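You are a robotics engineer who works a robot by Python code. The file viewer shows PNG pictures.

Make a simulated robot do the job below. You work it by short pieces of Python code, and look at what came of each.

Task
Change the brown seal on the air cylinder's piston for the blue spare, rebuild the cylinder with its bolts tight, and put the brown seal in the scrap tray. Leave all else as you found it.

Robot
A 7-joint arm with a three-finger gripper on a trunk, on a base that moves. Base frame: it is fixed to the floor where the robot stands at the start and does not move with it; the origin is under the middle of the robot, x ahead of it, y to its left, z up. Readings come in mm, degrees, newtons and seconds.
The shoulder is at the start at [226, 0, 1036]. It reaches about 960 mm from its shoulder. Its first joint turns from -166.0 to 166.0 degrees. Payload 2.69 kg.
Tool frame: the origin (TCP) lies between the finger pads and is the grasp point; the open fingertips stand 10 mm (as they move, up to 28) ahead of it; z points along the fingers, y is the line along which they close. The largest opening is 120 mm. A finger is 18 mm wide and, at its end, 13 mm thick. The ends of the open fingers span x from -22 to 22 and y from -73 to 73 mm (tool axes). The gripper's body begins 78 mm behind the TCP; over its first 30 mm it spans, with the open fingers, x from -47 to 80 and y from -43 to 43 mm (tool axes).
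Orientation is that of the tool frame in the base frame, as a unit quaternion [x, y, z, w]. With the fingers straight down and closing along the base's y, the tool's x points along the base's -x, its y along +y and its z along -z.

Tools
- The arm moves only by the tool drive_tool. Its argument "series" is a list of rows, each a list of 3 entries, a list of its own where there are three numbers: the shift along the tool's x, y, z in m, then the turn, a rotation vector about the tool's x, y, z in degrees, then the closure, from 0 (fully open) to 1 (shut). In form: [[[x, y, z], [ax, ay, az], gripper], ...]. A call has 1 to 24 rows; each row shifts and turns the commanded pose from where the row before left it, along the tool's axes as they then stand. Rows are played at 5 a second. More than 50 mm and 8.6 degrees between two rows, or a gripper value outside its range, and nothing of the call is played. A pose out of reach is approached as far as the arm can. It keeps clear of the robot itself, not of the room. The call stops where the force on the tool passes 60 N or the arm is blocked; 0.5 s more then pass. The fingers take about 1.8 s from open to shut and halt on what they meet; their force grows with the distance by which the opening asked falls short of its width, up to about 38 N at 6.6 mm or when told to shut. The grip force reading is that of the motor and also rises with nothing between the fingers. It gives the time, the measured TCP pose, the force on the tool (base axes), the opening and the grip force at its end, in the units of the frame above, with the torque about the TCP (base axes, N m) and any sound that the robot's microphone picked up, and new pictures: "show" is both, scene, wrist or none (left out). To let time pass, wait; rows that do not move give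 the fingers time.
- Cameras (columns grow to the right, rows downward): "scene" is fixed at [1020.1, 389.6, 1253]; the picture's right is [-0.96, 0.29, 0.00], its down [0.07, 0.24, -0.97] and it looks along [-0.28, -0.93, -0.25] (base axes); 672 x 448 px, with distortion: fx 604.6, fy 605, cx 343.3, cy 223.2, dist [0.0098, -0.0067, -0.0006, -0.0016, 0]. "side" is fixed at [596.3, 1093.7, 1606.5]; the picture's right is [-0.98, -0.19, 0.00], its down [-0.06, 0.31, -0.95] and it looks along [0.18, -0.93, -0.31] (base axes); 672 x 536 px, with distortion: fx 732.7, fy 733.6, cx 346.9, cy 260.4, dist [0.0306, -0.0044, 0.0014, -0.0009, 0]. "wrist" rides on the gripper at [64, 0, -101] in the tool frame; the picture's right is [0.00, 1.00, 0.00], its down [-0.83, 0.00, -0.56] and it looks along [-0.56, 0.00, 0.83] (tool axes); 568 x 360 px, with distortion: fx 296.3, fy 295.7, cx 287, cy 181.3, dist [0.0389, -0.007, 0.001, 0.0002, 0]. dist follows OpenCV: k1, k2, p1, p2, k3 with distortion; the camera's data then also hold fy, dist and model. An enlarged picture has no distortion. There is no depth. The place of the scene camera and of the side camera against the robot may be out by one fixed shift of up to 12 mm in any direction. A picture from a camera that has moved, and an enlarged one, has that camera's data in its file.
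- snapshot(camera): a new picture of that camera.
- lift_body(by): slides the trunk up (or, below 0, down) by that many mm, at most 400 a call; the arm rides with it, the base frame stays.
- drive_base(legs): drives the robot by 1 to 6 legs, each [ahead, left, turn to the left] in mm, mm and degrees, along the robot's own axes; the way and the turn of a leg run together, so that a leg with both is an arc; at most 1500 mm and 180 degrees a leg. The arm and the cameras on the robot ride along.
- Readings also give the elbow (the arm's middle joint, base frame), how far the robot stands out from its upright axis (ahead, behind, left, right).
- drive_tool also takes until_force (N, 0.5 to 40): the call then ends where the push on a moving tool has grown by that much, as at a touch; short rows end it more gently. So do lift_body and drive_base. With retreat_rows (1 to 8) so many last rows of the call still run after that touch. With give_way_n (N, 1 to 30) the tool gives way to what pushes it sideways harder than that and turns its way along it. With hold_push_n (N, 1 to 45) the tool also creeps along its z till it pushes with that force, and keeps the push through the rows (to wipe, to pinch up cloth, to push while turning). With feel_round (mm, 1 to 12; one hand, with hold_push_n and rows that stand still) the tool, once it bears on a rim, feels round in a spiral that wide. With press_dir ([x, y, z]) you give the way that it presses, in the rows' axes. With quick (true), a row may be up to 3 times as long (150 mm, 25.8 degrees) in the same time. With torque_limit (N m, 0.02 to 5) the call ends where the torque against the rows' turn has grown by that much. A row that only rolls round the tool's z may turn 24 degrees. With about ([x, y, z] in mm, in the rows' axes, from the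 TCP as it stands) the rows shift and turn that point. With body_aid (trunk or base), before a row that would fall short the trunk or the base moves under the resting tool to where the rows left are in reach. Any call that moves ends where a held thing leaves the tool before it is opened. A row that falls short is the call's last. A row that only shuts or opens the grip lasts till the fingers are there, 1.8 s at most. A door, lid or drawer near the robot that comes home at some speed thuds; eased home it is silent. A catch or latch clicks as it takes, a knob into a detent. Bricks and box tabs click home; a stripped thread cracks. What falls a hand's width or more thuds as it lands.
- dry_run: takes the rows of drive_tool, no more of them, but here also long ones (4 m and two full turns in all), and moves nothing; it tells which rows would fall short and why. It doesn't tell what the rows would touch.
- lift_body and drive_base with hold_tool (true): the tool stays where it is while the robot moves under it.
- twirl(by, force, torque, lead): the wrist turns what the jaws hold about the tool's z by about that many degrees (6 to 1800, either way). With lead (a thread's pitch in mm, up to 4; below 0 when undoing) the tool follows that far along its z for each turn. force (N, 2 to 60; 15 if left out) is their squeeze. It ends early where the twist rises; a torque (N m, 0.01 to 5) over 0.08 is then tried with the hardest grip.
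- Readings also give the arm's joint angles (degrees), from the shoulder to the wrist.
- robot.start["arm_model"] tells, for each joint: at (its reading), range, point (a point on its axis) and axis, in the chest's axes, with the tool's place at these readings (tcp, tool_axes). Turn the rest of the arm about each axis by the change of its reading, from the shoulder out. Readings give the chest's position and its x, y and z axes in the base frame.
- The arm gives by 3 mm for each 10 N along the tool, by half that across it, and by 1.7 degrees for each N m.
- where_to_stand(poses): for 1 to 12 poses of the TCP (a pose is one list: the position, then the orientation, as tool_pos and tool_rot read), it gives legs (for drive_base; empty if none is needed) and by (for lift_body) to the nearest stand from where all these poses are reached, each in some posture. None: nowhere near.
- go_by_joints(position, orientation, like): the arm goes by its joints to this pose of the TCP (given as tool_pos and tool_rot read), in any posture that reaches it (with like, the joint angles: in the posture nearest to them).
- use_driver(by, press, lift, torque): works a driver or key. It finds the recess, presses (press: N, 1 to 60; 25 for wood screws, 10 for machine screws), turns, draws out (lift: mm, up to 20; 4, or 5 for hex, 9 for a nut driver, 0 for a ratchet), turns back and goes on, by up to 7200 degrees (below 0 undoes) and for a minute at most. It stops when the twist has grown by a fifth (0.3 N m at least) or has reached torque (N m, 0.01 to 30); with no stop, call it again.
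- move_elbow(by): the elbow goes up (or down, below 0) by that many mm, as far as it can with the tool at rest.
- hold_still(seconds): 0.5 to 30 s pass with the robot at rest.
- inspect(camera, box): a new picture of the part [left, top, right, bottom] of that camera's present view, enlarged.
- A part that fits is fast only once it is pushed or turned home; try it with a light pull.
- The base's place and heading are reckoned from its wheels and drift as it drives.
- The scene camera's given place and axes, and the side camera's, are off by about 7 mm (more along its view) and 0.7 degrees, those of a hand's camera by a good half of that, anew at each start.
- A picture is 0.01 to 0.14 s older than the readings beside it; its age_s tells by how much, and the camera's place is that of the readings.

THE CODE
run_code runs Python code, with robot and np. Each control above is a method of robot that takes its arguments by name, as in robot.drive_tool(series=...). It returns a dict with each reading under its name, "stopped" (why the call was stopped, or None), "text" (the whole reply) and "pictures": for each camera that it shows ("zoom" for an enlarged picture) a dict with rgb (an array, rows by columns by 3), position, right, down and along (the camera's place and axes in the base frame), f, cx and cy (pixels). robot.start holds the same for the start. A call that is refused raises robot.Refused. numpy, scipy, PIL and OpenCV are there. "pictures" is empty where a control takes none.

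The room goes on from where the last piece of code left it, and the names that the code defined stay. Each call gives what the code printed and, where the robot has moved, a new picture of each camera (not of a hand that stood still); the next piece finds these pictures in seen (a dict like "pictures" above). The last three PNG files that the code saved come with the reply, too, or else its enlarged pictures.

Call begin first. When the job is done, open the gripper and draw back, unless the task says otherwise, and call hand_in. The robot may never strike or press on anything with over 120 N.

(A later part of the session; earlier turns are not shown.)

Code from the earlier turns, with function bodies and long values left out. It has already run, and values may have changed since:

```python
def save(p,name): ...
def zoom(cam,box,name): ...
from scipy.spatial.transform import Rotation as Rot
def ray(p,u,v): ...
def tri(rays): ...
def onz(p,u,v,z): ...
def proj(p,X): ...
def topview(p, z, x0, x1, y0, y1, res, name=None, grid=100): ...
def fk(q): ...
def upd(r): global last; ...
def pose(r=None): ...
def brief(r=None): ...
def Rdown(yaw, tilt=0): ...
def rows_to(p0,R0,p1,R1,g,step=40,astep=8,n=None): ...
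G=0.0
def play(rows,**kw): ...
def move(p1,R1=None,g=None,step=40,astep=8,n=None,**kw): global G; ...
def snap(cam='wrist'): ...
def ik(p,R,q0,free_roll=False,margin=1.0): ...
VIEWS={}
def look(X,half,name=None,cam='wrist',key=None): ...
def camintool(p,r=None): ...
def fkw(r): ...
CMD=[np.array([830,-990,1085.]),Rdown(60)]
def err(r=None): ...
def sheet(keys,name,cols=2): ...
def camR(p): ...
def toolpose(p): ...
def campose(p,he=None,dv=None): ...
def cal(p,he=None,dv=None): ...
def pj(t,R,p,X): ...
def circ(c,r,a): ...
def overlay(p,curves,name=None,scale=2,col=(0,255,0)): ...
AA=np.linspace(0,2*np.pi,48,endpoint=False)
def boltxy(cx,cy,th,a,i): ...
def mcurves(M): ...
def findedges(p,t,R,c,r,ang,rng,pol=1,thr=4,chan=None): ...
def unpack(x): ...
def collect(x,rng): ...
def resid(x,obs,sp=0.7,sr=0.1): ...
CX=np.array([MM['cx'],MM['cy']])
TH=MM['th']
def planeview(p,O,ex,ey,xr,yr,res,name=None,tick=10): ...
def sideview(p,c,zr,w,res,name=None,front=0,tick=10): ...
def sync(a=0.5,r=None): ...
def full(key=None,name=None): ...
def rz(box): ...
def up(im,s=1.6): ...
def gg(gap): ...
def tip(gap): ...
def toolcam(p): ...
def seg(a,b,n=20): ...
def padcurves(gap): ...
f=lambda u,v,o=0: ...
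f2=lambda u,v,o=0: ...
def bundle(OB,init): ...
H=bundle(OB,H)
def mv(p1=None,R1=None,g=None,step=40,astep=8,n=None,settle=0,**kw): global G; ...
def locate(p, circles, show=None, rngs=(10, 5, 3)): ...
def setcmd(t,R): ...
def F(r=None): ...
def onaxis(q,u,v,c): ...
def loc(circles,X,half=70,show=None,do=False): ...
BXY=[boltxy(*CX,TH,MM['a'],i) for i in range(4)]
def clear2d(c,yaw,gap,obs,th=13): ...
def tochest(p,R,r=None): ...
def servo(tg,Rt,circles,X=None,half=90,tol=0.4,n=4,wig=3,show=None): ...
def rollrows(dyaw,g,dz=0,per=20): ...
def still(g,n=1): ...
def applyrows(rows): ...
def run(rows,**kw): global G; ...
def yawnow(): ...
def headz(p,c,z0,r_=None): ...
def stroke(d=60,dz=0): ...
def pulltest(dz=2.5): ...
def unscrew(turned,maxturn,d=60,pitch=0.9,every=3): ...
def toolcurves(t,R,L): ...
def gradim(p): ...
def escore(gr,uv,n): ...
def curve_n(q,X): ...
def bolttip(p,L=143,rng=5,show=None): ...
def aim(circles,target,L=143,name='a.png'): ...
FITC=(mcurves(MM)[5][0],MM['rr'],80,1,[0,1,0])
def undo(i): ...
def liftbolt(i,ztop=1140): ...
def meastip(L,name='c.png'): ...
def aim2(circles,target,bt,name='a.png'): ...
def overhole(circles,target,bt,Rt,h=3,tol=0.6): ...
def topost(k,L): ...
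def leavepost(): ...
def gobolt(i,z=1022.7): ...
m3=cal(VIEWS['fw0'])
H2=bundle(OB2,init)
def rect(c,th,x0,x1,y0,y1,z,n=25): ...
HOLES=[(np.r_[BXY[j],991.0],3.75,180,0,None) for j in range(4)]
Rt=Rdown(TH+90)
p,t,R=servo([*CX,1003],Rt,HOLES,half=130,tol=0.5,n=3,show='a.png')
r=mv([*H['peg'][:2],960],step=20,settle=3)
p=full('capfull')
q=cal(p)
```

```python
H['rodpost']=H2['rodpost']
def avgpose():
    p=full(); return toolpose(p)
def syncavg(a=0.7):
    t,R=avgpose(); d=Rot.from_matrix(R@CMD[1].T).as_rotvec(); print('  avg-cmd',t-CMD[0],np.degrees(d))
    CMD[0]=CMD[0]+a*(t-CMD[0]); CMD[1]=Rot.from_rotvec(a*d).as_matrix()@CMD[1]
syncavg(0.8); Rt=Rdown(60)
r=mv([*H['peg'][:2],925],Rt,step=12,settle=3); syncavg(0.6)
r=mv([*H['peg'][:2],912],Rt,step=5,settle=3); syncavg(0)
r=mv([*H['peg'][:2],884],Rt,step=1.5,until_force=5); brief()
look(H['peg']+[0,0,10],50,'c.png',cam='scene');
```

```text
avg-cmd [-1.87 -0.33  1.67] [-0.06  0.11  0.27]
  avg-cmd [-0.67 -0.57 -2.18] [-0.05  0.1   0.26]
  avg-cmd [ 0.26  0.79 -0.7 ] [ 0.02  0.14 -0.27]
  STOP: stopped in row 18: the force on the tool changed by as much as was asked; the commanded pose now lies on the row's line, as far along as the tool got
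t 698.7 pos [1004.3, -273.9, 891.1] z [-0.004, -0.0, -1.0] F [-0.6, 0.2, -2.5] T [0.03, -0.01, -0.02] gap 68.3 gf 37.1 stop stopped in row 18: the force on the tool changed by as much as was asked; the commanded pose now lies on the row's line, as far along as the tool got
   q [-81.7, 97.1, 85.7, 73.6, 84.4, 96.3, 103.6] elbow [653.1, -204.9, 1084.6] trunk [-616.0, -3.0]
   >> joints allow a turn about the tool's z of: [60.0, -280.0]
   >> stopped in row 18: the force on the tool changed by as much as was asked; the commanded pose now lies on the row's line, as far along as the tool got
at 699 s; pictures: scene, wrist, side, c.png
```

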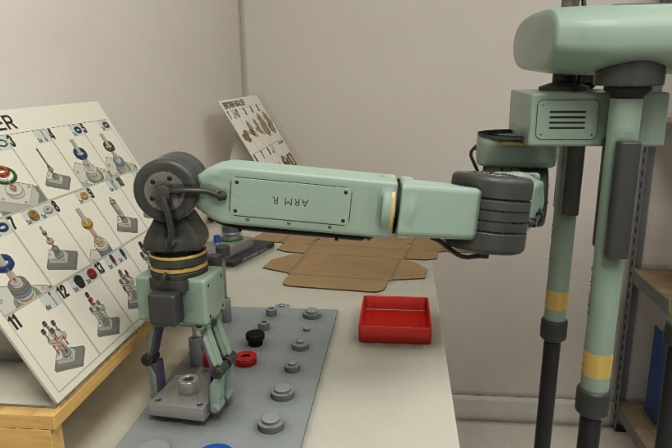

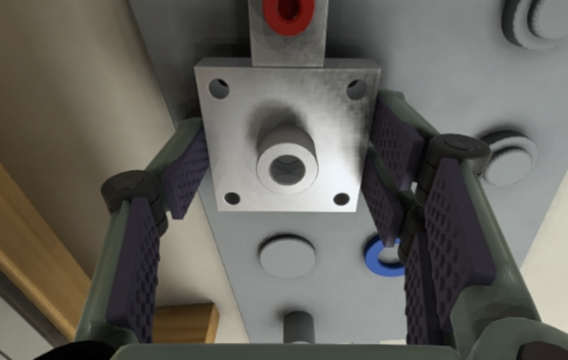

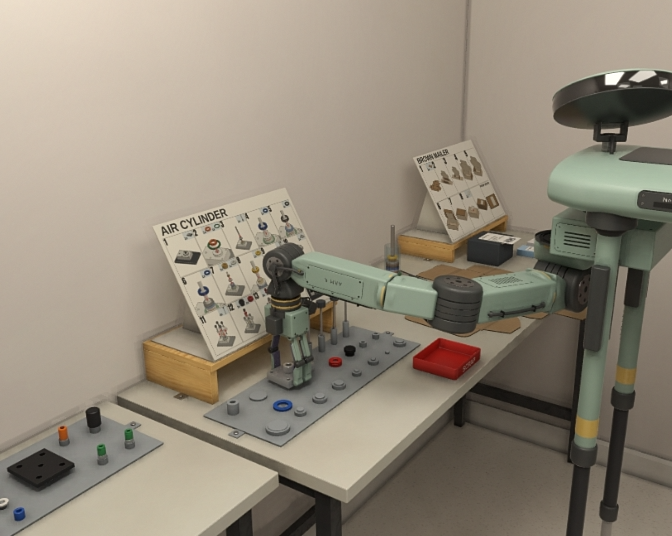

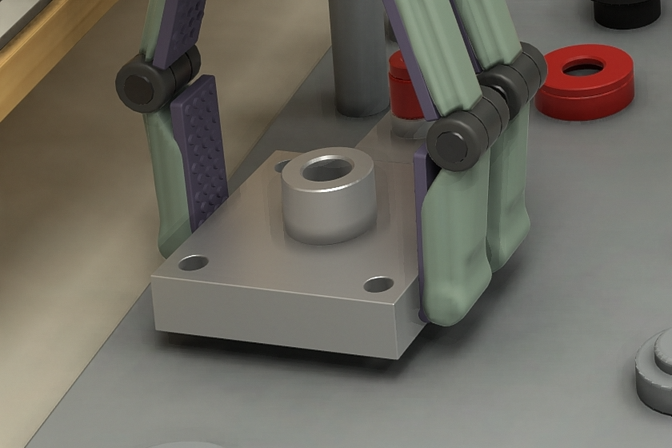

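```python
r=mv(CMD[0]-[0,0,1.6],settle=3); print(r['tool_pos'],F())
CAP_PLACE=avgpose()
r=mv(g=gg(84),settle=2); print(F())
r=mv(CMD[0]+[0,0,60],step=15,settle=2); look(H['peg']+[0,0,22],90,'b.png',key='cap_placed')
r=mv([970,-290,1060],step=30)
r=mv([860,-450,1070],Rdown(40)); r=mv([820,-750,1085],Rdown(0),g=gg(70))
r=mv([*CX,1082],Rdown(TH),settle=3); syncavg(0.8)
p=look([*CX,930],90,key='tube0'); q=cal(p)
ZB=887.0
overlay(q,[circ(np.r_[b,ZB],3.3,AA[::2]) for b in BXY]+[circ([*CX,975],23.5,AA),circ([*CX,1037],5,AA[::2]),circ([*CX,943.5],14.5,AA),circ([*CX,890],27,AA)],'a.png');
```

```text
[1004.4, -273.9, 891.3] [ 0.06  0.15 -2.65]
[ 0.34  0.17 -0.33]
  avg-cmd [-2.64 -0.3   1.22] [0.11 0.04 0.04]
at 709 s; pictures: scene, wrist, side, b.png, a.png
```

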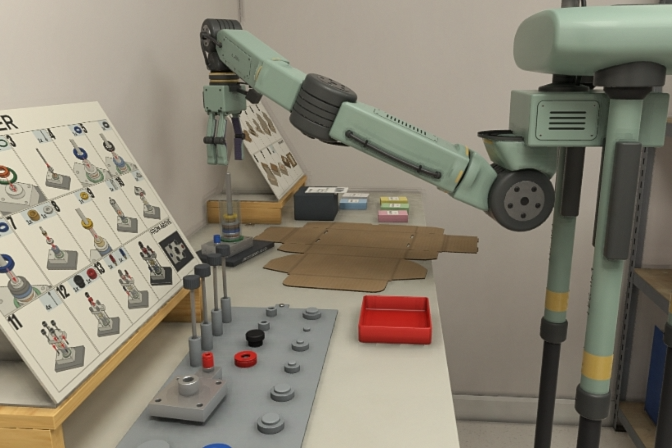

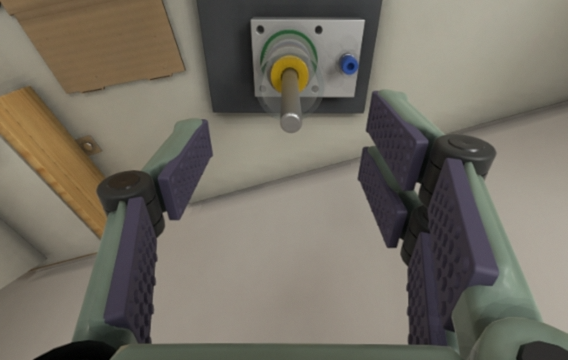

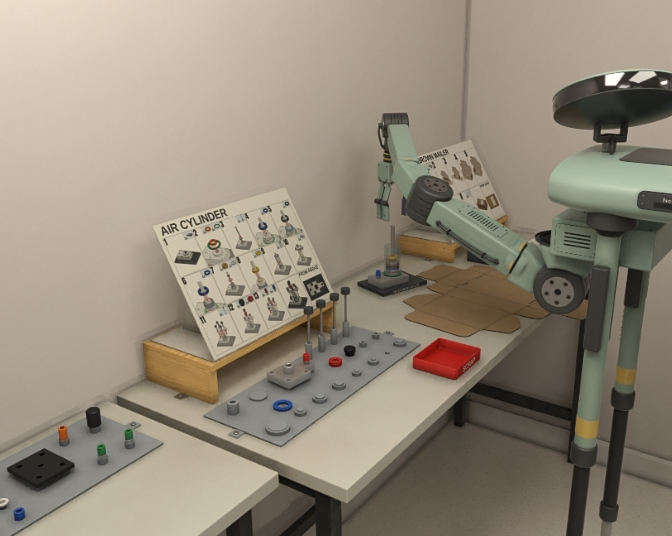

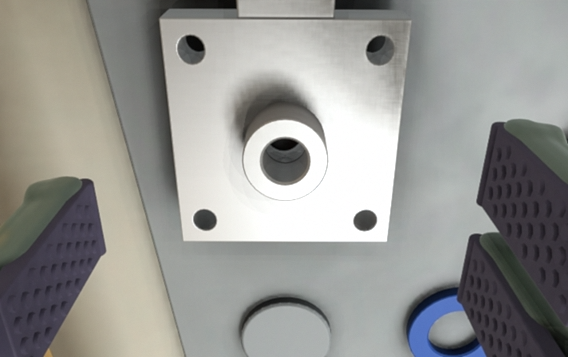

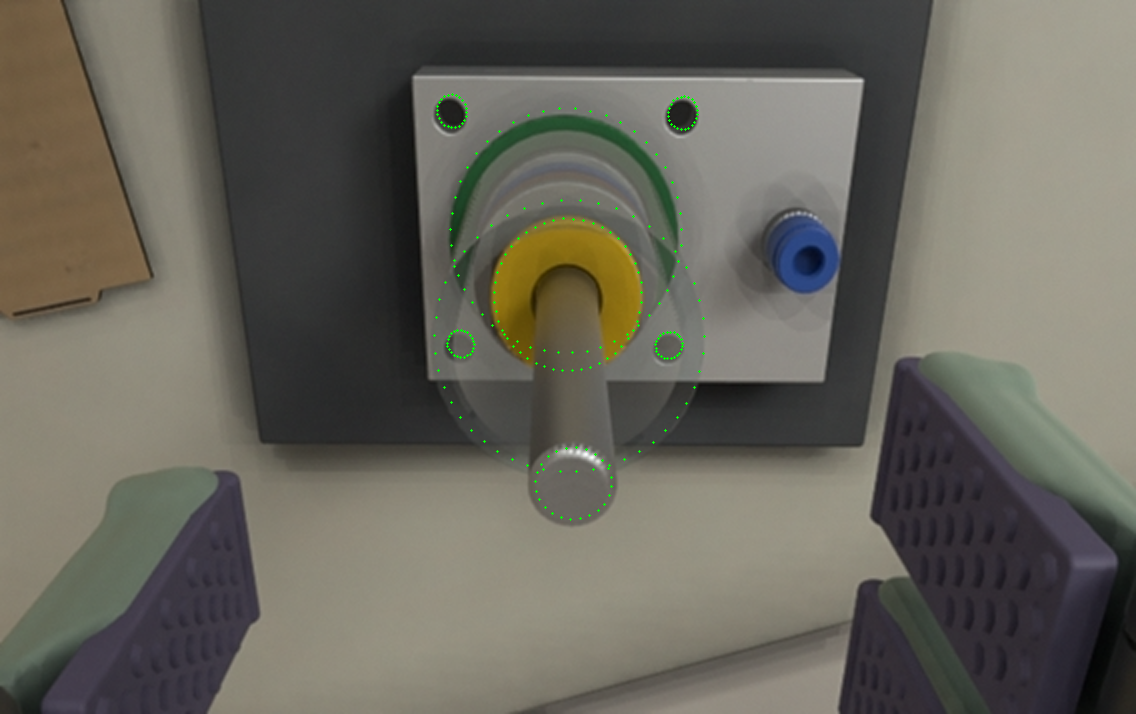

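```python
BH=[(np.r_[b,ZB],3.3,180,1,None) for b in BXY]
Rt=Rdown(TH)
p,t,R=loc(BH,[*CX,930],90,do=True,show='b.png')
r=mv([*CX,1020],Rt,g=gg(62),step=15,settle=2)
p,t,R=loc(BH,[*CX,915],100,do=True)
r=mv([*CX,978],Rt,step=4,until_force=3,settle=2); brief()
p,t,R=servo([*CX,978],Rt,BH,X=[*CX,915],half=110,tol=0.5,n=3,show='a.png'); TUBE_T=(t,R)
```

```text
true [ 865.15 -914.31 1082.77] true-cmd [-0.82  0.62 -0.21] [ 0.05  0.02 -0.  ] rms 0.33
  true [ 868.72 -914.47 1019.95] true-cmd [ 0.64  0.21 -0.05] [0.12 0.07 0.03] rms 0.35
t 713.5 pos [869.0, -915.5, 979.0] z [0.001, 0.002, -1.0] F [-0.4, 0.2, -0.4] T [0.03, -0.03, 0.01] gap 61.9 gf 0.2 stop None
   q [-15.0, 105.6, 84.2, 67.7, 77.6, 101.2, 142.7] elbow [766.5, -577.2, 1139.8] trunk [-616.0, -3.0]
   >> mean force: [-0.09, -0.43, -0.19]
   >> joints allow a turn about the tool's z of: [30.0, -320.0]
  servo 0 [ 0.32 -0.84  0.05] [ 0.15  0.01 -0.09] rms 0.33
  servo 1 [-0.2  -0.42  0.18] [-0.31 -0.2  -0.02] rms 0.36
  servo 2 [ 0.28  0.39 -0.09] [0.05 0.05 0.05] rms 0.4
at 717 s; pictures: scene, wrist, side, b.png, a.png
```

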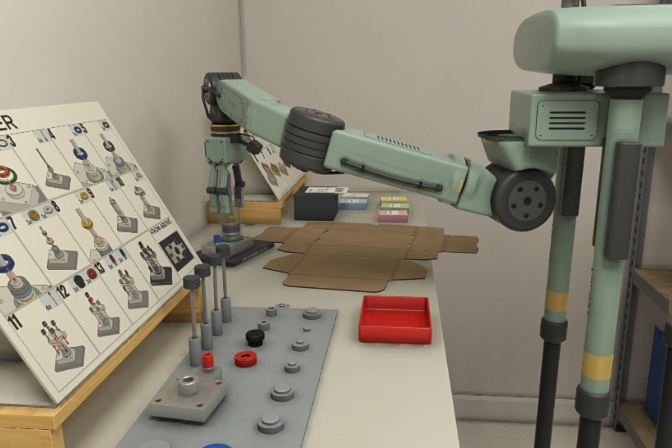

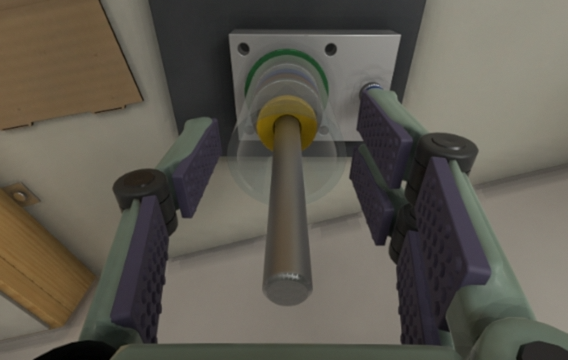

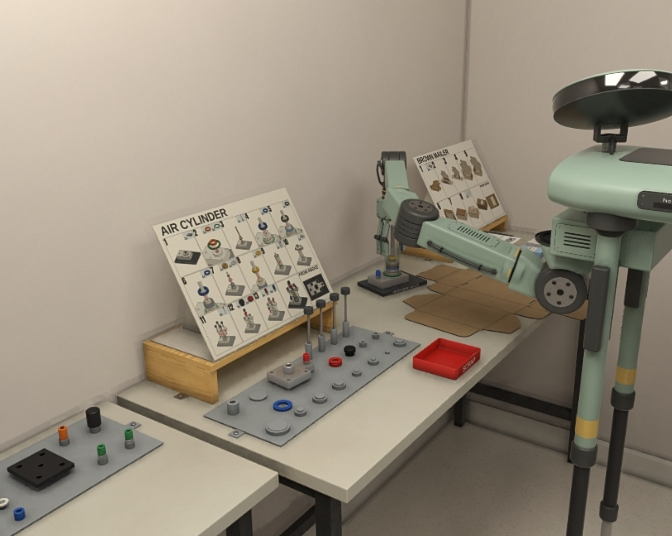

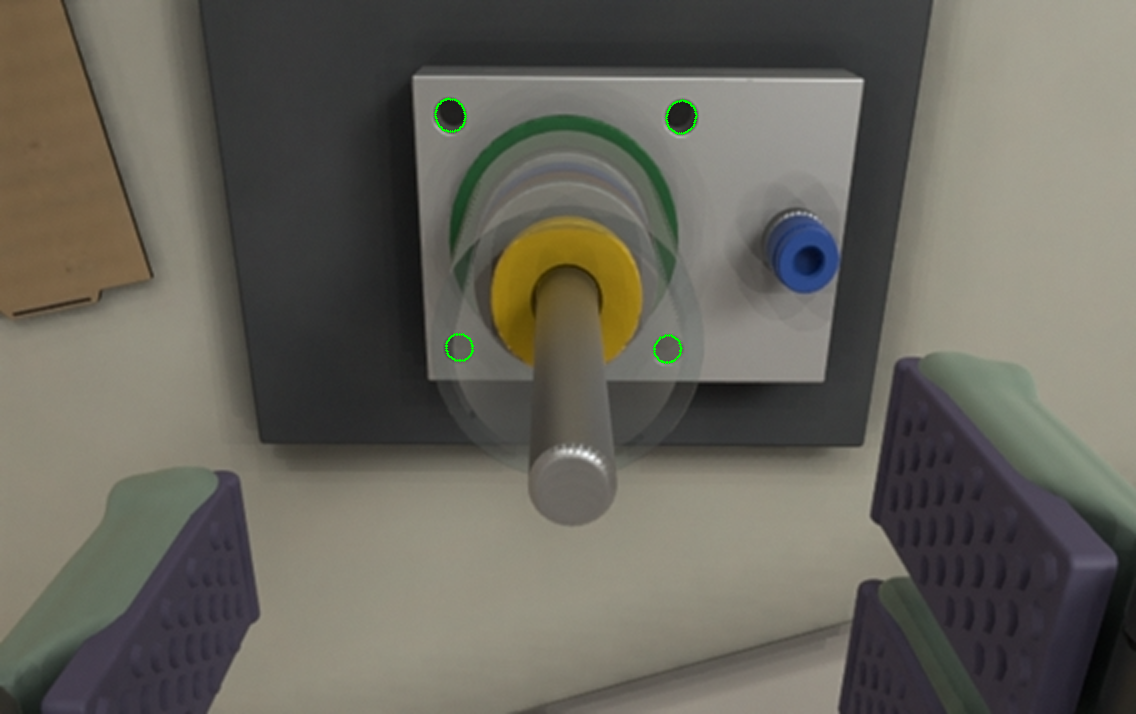

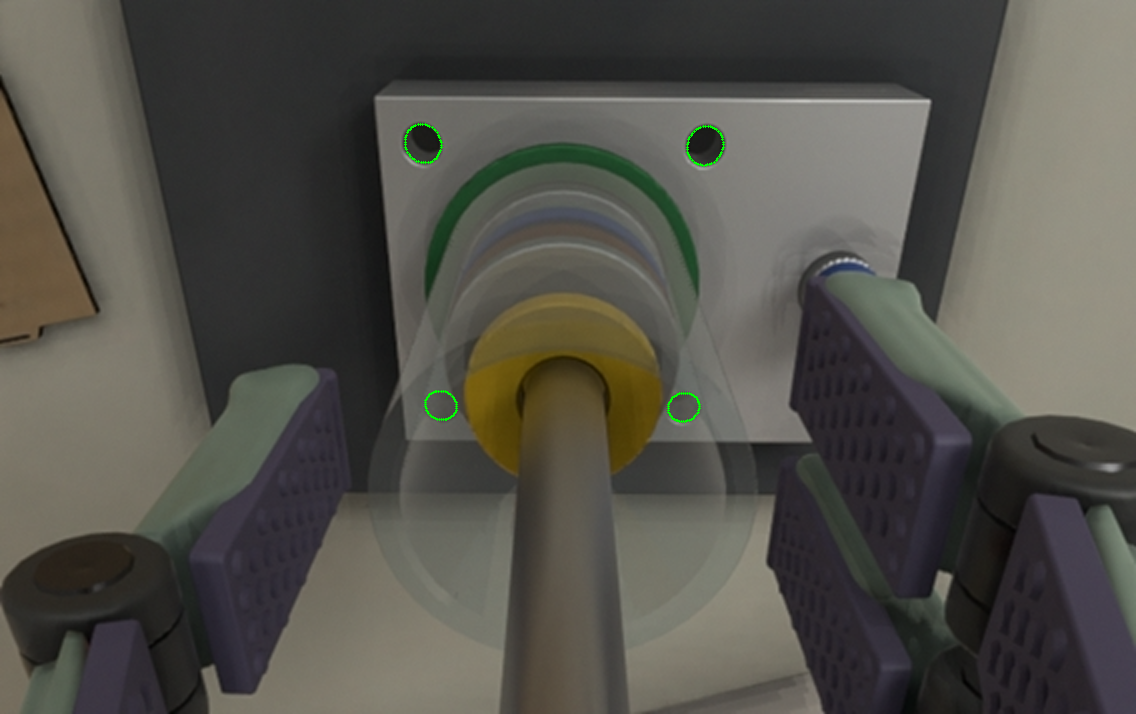

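```python
VIEWS['tube_pre']=p
r=mv(g=gg(39),settle=4); brief()
for dz in (2,2,3,5):
    r=mv(CMD[0]+[0,0,dz],settle=3); print(r['tool_pos'],F(),r['ft_torque'])
    if F()[2]<-12: break
zoom('side',[365,230,420,300],'b.png');
```

```text
t 718.5 pos [868.5, -914.9, 977.6] z [0.0, 0.0, -1.0] F [0.1, 0.0, -0.3] T [0.0, 0.03, -0.01] gap 47.2 gf 36.9 stop None
   q [-15.2, 105.6, 84.2, 68.0, 77.5, 101.1, 142.6] elbow [767.0, -574.0, 1135.5] trunk [-616.0, -3.0]
   >> mean force: [-0.25, -0.24, -0.08]
   >> joints allow a turn about the tool's z of: [30.0, -320.0]
[868.4, -914.6, 979.5] [ 0.15 -0.08 -0.55] [-0.01, -0.01, -0.03]
[867.1, -914.2, 982.0] [-0.03 -0.45 -0.6 ] [0.0, 0.02, 0.02]
[868.9, -914.0, 984.1] [ 0.52  0.12 -0.48] [-0.02, 0.01, -0.01]
[869.6, -915.1, 989.8] [ 0.28  0.05 -0.84] [0.0, 0.02, 0.01]
at 722 s; pictures: scene, wrist, side, b.png
```

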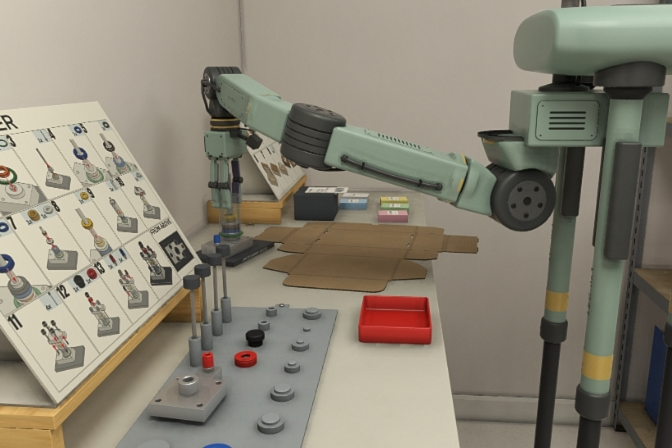

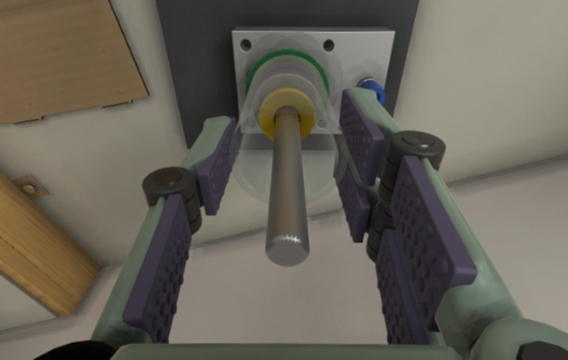

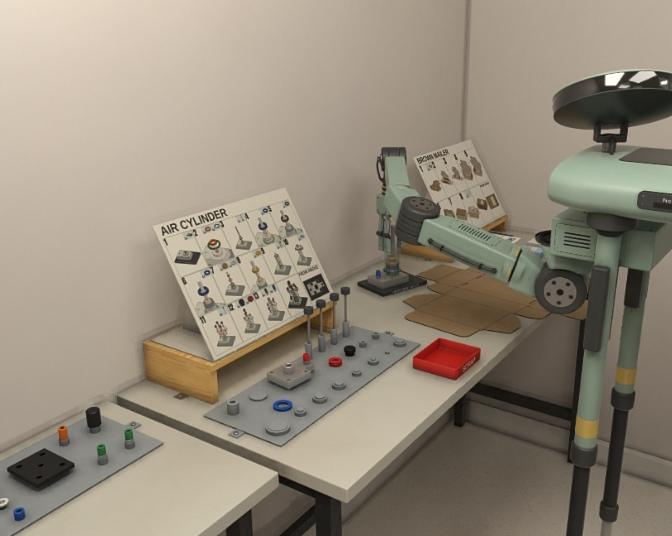

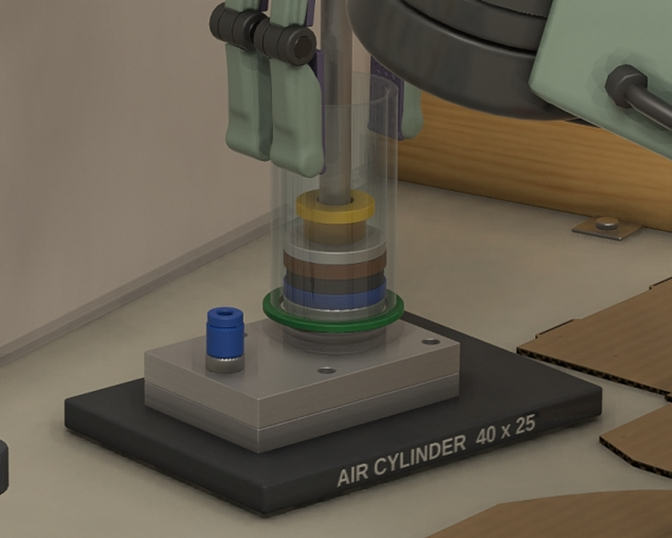

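```python
zoom('side',[378,258,408,288],'a.png'); zoom('scene',[212,220,252,256],'b.png'); look([*CX,900],45,'c.png');
```

```text
at 722 s; pictures: a.png, b.png, c.png
```

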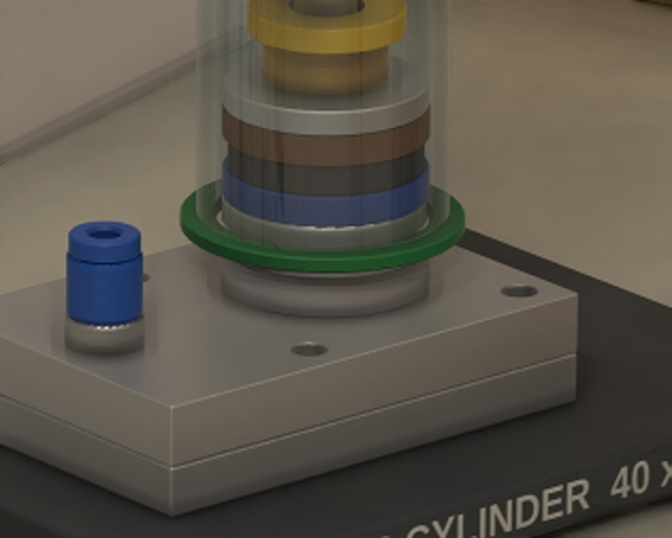

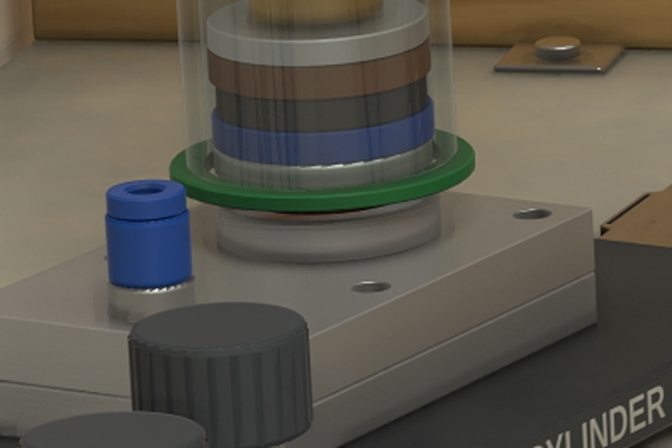

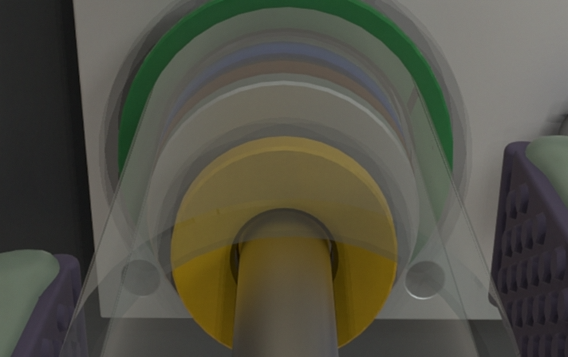

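```python
r=mv([*CX,975],step=1.5,until_force=4); brief()
r=mv(CMD[0]-[0,0,1.5],settle=3); print(r['tool_pos'],F())
r=run(rollrows(40,G,per=8)+still(G,2)); print(r['tool_pos'],F(),r['ft_torque'])
r=mv([*CX,990],step=2,settle=3); print(r['tool_pos'],F())
zoom('side',[378,258,408,288],'a.png');
```

```text
STOP: stopped in row 10: the force on the tool changed by as much as was asked; the commanded pose now lies on the row's line, as far along as the tool got
t 724.9 pos [869.5, -914.2, 978.9] z [0.001, 0.002, -1.0] F [0.1, 0.0, -0.6] T [-0.01, -0.01, 0.01] gap 47.2 gf 36.6 stop stopped in row 10: the force on the tool changed by as much as was asked; the commanded pose now lies on the row's line, as far along as the tool got
   q [-15.2, 105.6, 84.1, 68.0, 77.5, 101.2, 142.6] elbow [769.7, -576.6, 1137.5] trunk [-615.0, -2.0]
   >> joints allow a turn about the tool's z of: [30.0, -320.0]
   >> stopped in row 10: the force on the tool changed by as much as was asked; the commanded pose now lies on the row's line, as far along as the tool got
[867.4, -914.8, 978.4] [ 0.01 -0.35  0.88]
[869.0, -913.6, 978.9] [ 0.02 -0.32  0.11] [0.0, 0.02, 0.03]
[869.3, -913.2, 991.2] [-0.34  0.33 -0.38]
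at 730 s; pictures: scene, wrist, side, a.png
```

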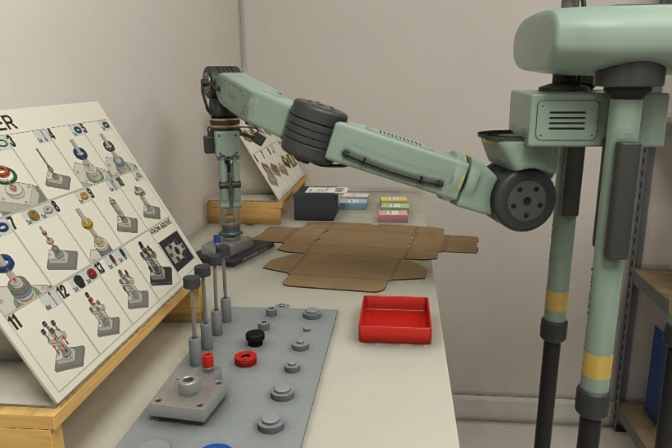

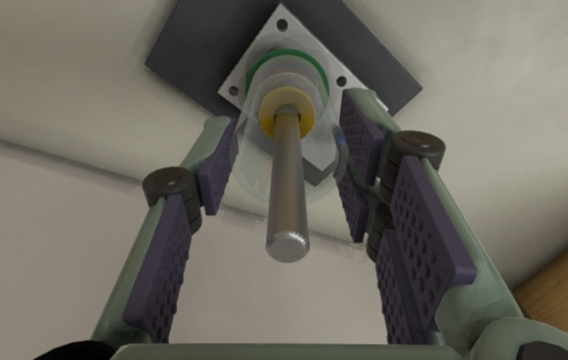

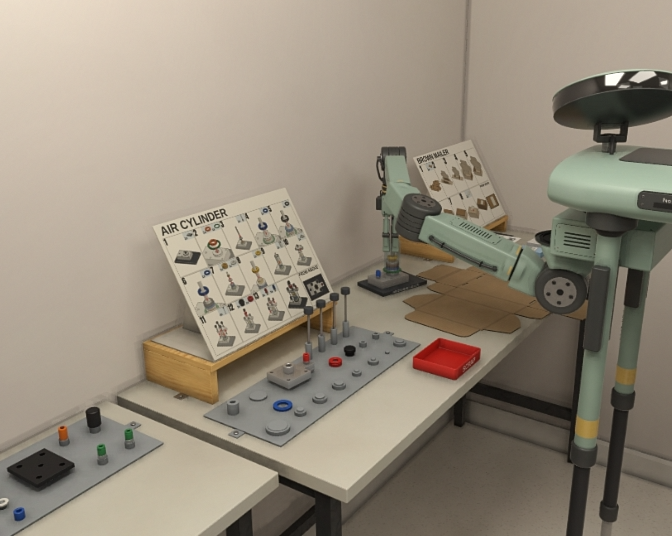

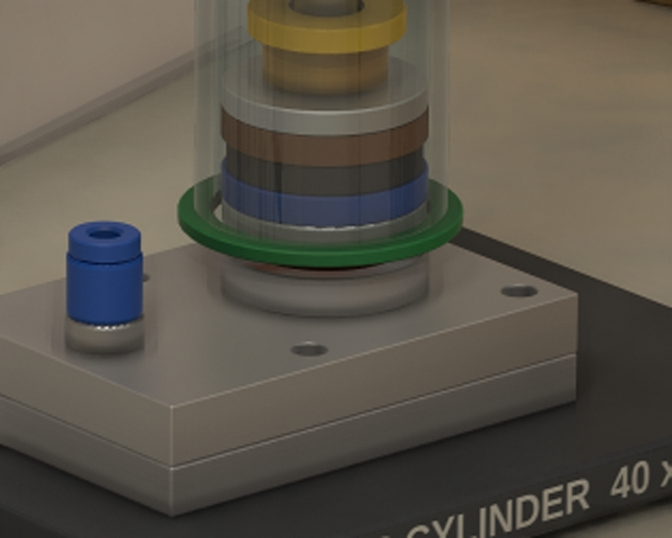

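```python
r=upd(robot.hold_still(seconds=25)); brief()
zoom('side',[378,258,408,288],'a.png');
r=mv([*CX,980],step=2,settle=1)
for k in range(6):
    r=mv(CMD[0]-[0,0,1.5],settle=3); print(r['tool_pos'],F())
    if F()[2]>7: break
r=run(rollrows(-12,G,per=4)+still(G,2)); print(r['tool_pos'],F(),r['ft_torque'])
r=run(rollrows(-28,G,per=4)+still(G,2)); print(r['tool_pos'],F(),r['ft_torque'])
r=mv([*CX,990],step=2,settle=3); print(r['tool_pos'],F())
zoom('side',[378,258,408,288],'b.png');
```

```text
t 755.0 pos [869.4, -913.2, 991.0] z [0.0, 0.002, -1.0] F [-0.7, -0.4, 0.1] T [-0.01, -0.02, -0.03] gap 47.2 gf 36.7 stop None
   q [-14.8, 107.9, 85.9, 66.6, 75.0, 100.8, 103.8] elbow [763.4, -579.3, 1151.4] trunk [-615.0, -2.0]
   >> mean force: [-0.03, 0.01, -0.57]
[868.8, -914.6, 980.1] [-0.36 -0.08 -0.61]
[867.2, -915.2, 978.4] [-0.3  -0.18 -0.68]
[867.1, -915.3, 978.0] [ 0.   -0.86  1.28]
[867.0, -915.2, 978.0] [ 1.05 -1.62  5.31]
[867.0, -914.9, 978.1] [ 1.07 -2.42  8.21]
[867.5, -914.0, 978.5] [-1.52 -1.15  6.92] [0.05, 0.11, 0.18]
[867.1, -914.2, 978.3] [-2.27 -0.11  7.42] [0.03, 0.02, 0.15]
[868.8, -915.0, 991.3] [ 0.04 -0.12 -0.45]
at 766 s; pictures: scene, wrist, side, a.png, b.png
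```

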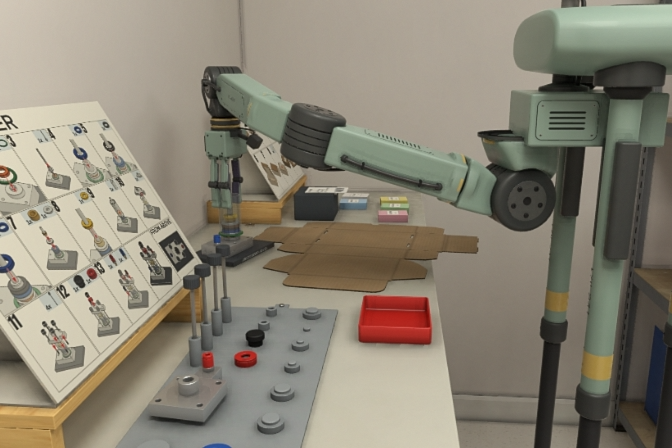

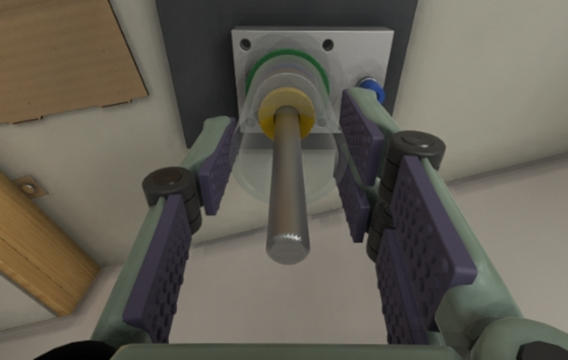

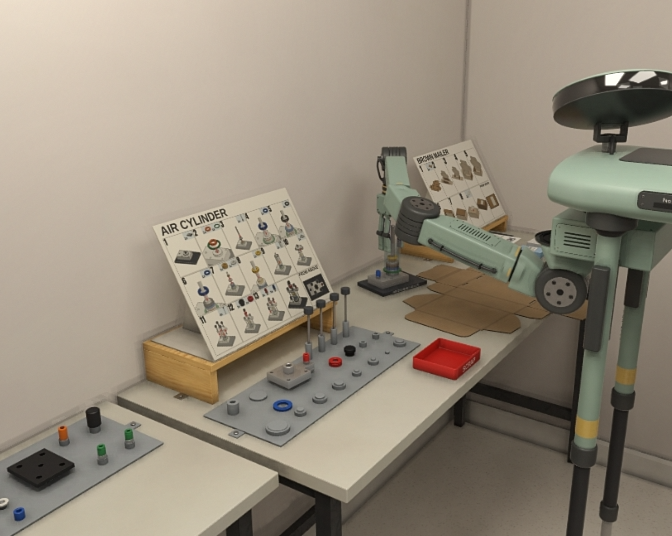

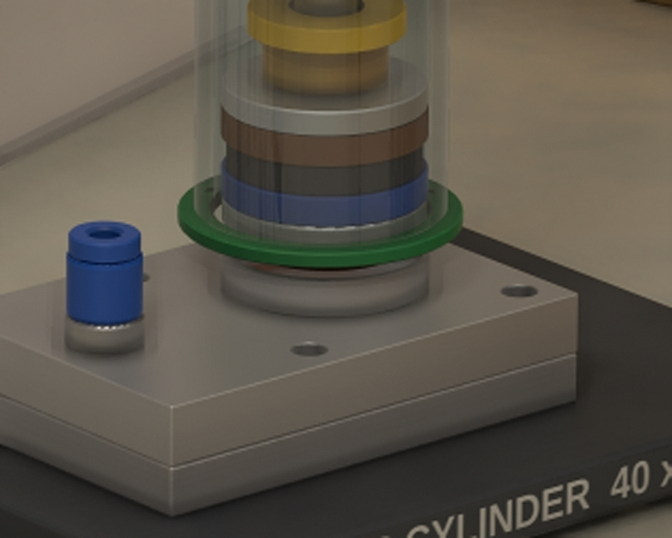

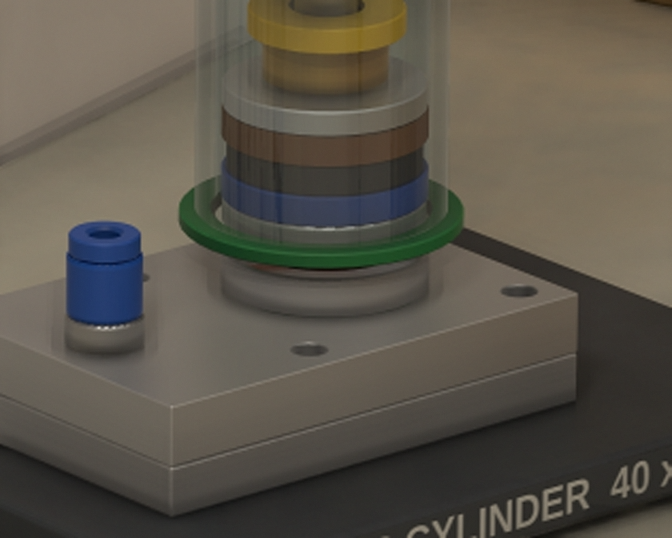

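```python
r=mv([*CX,1030],step=2,until_force=3); print(r['tool_pos'],F())
a=zoom('side',[365,215,420,300],'a.png')
if not r['stopped']:
    r=mv([*CX,1110],step=4,until_force=3,settle=2); print(r['tool_pos'],F())
    zoom('side',[365,195,420,300],'b.png')
```

```text
[868.4, -914.6, 1031.2] [-0.1 -0.8 -1.1]
[869.1, -913.6, 1110.7] [ 0.32  0.28 -0.33]
at 775 s; pictures: scene, wrist, side, a.png, b.png
```

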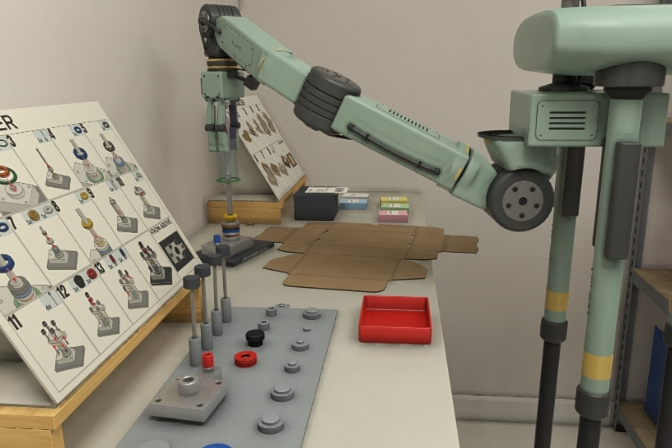

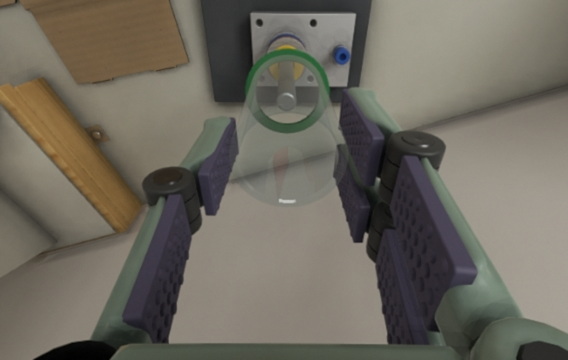

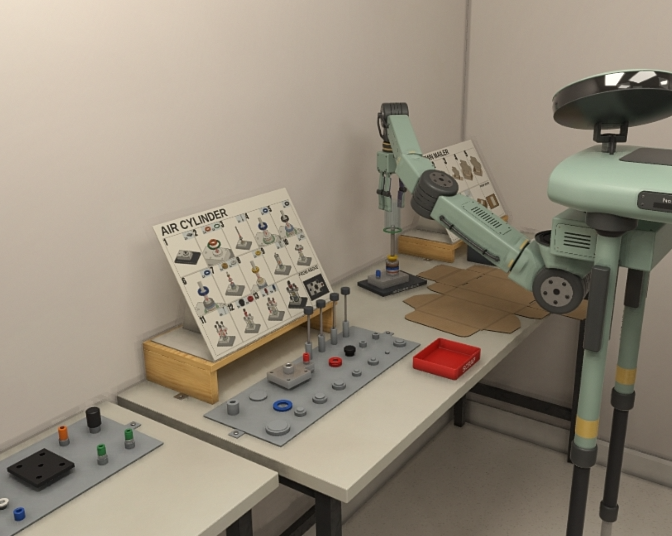

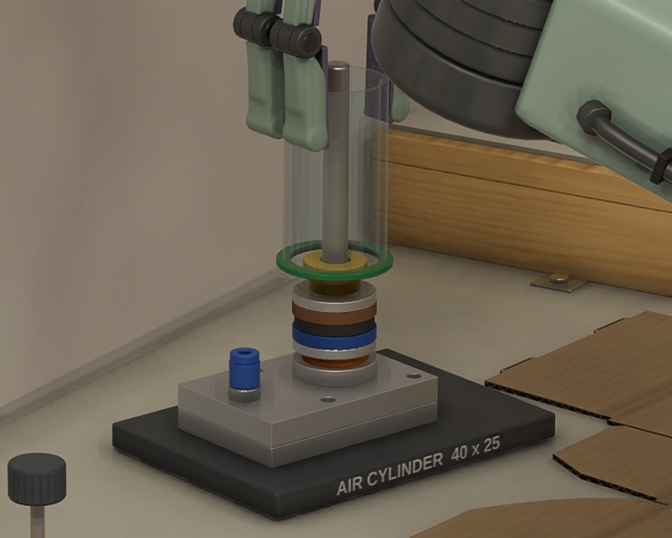

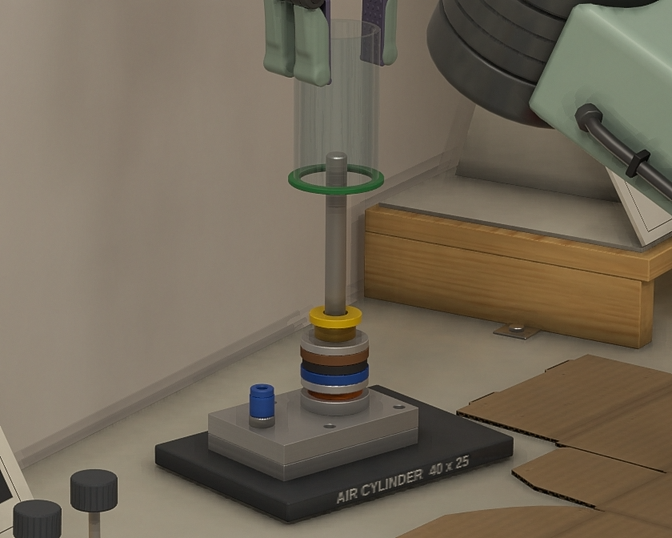

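```python
TUBEXY=np.array([885,-705.])
r=mv([*CX,1137],step=4,settle=2); print(r['tool_pos'],r['joint angles'])
zoom('side',[365,195,420,250],'a.png')
assert pose()[0][2]>1133
r=mv([860,-860,1137],step=6)
r=mv([865,-820,1040],Rdown(-20),step=10,astep=3)
r=mv([*TUBEXY,975],Rdown(0),step=10,astep=3,settle=2); syncavg(0.7)
look([*TUBEXY,880],60,'b.png')
r=mv([*TUBEXY,952],Rdown(0),step=5,settle=2)
r=mv([*TUBEXY,938],step=1.5,until_force=3); brief()
look([*TUBEXY,890],50,'c.png',cam='side');
```

```text
[870.0, -914.7, 1139.1] [-3.7, 118.0, 82.0, 42.1, 76.0, 115.6, 153.9]
  avg-cmd [0.92 0.17 2.73] [-0.16 -0.1  -0.26]
  STOP: stopped in row 10: the force on the tool changed by as much as was asked; the commanded pose now lies on the row's line, as far along as the tool got
t 789.5 pos [885.4, -704.0, 943.0] z [0.002, -0.002, -1.0] F [-0.2, -0.4, -0.3] T [0.01, 0.0, -0.02] gap 47.2 gf 36.1 stop stopped in row 10: the force on the tool changed by as much as was asked; the commanded pose now lies on the row's line, as far along as the tool got
   q [-50.0, 105.1, 82.2, 98.8, 74.0, 95.0, 105.0] elbow [758.0, -368.8, 1137.6] trunk [-616.0, -2.0]
   >> joints allow a turn about the tool's z of: [70.0, -280.0]
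   >> stopped in row 10: the force on the tool changed by as much as was asked; the commanded pose now lies on the row's line, as far along as the tool got
at 790 s; pictures: scene, wrist, side, a.png, b.png, c.png
```

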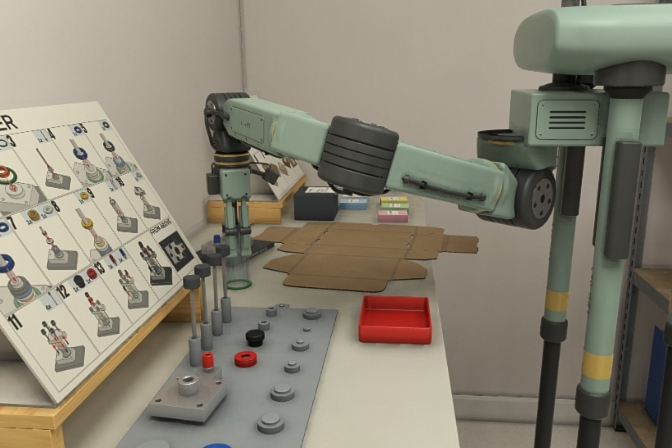

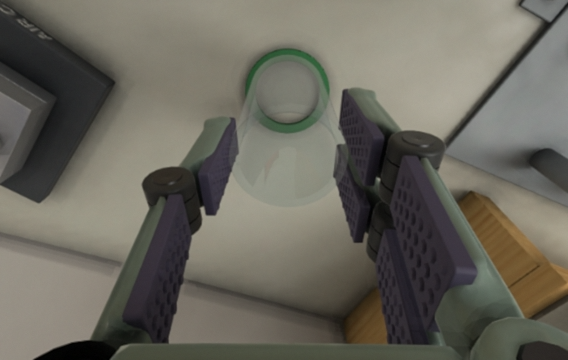

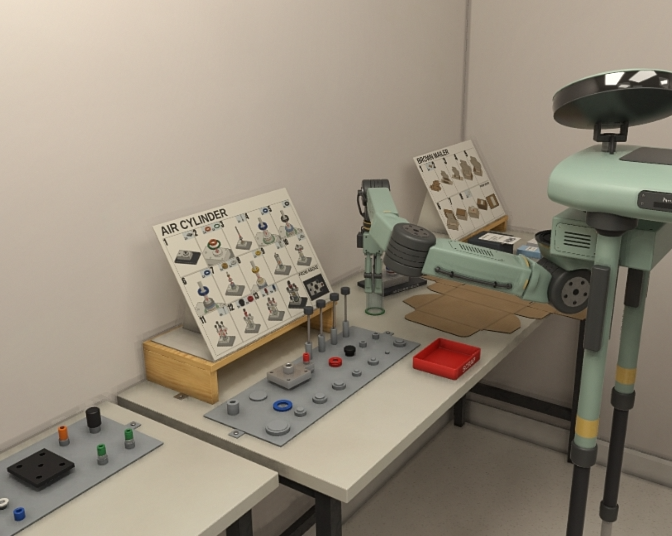

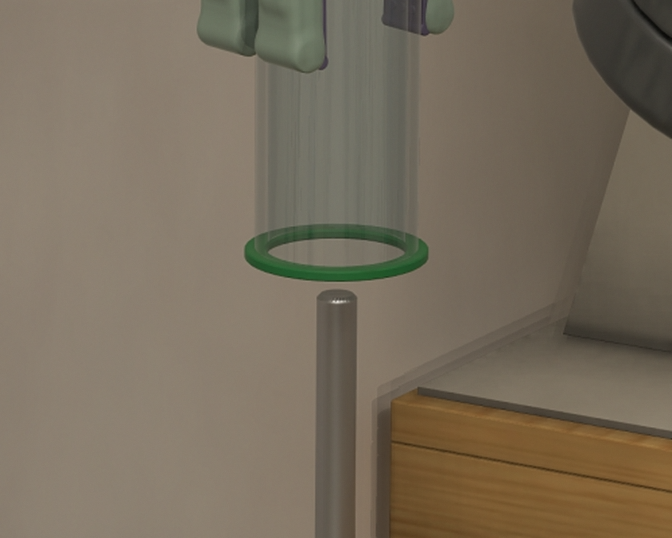

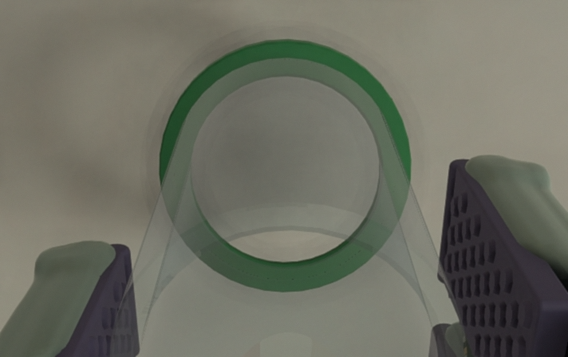

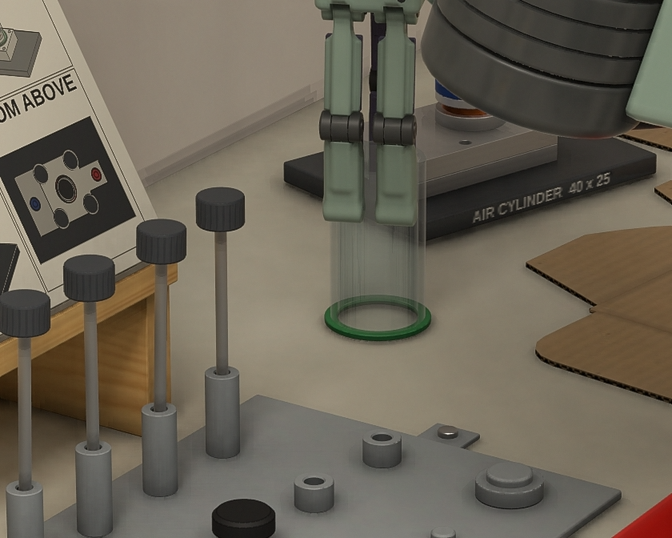

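```python
r=mv(CMD[0]-[0,0,1.5],settle=3); print(r['tool_pos'],F())
TUBE_PLACE=avgpose(); print(TUBE_PLACE[0])
r=mv(g=gg(66),settle=2)
r=mv(CMD[0]+[0,0,60],step=12,settle=2); look([*TUBEXY,880],70,key='tube_placed')
r=mv([820,-780,1030],Rdown(-20),g=gg(80))
r=mv([805,-860,1000],Rdown(TH,10),settle=3); syncavg(0.6); look([*CX,915],70,key='s1')
r=mv([795,-850,930],Rdown(TH,45),settle=3); syncavg(0.5); look([*CX,915],70,key='s2'); look([*CX,1000],70,key='s2b'); brief()
r=mv([790,-890,990],Rdown(-15,20))
r=mv([800,-935,975],Rdown(15,20),settle=3); syncavg(0.5); look([*CX,915],70,key='s3')
sheet(['s1','s2','s3','tube_placed'],'a.png')
```

```text
[885.4, -704.0, 943.1] [-0.1   0.07 -0.83]
[ 885.67 -704.5   943.09]
  avg-cmd [-0.51 -1.44  2.25] [ 0.12 -0.12  0.19]
  avg-cmd [0.59 0.59 0.05] [0.15 0.15 0.22]
t 797.8 pos [795.5, -849.0, 930.0] z [0.53, -0.465, -0.709] F [0.6, -0.2, 0.0] T [-0.01, -0.01, -0.02] gap 79.9 gf 0.0 stop None
   q [-45.4, 102.2, 84.8, 132.7, 121.5, 73.0, 101.1] elbow [770.3, -390.4, 1115.4] trunk [-616.0, -2.0]
   >> mean force: [0.06, 0.06, 0.0]
   >> joints allow a turn about the tool's z of: [80.0, -310.0]
  avg-cmd [0.18 0.86 0.01] [-0.    0.23  0.17]
at 801 s; pictures: scene, wrist, side, a.png
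```

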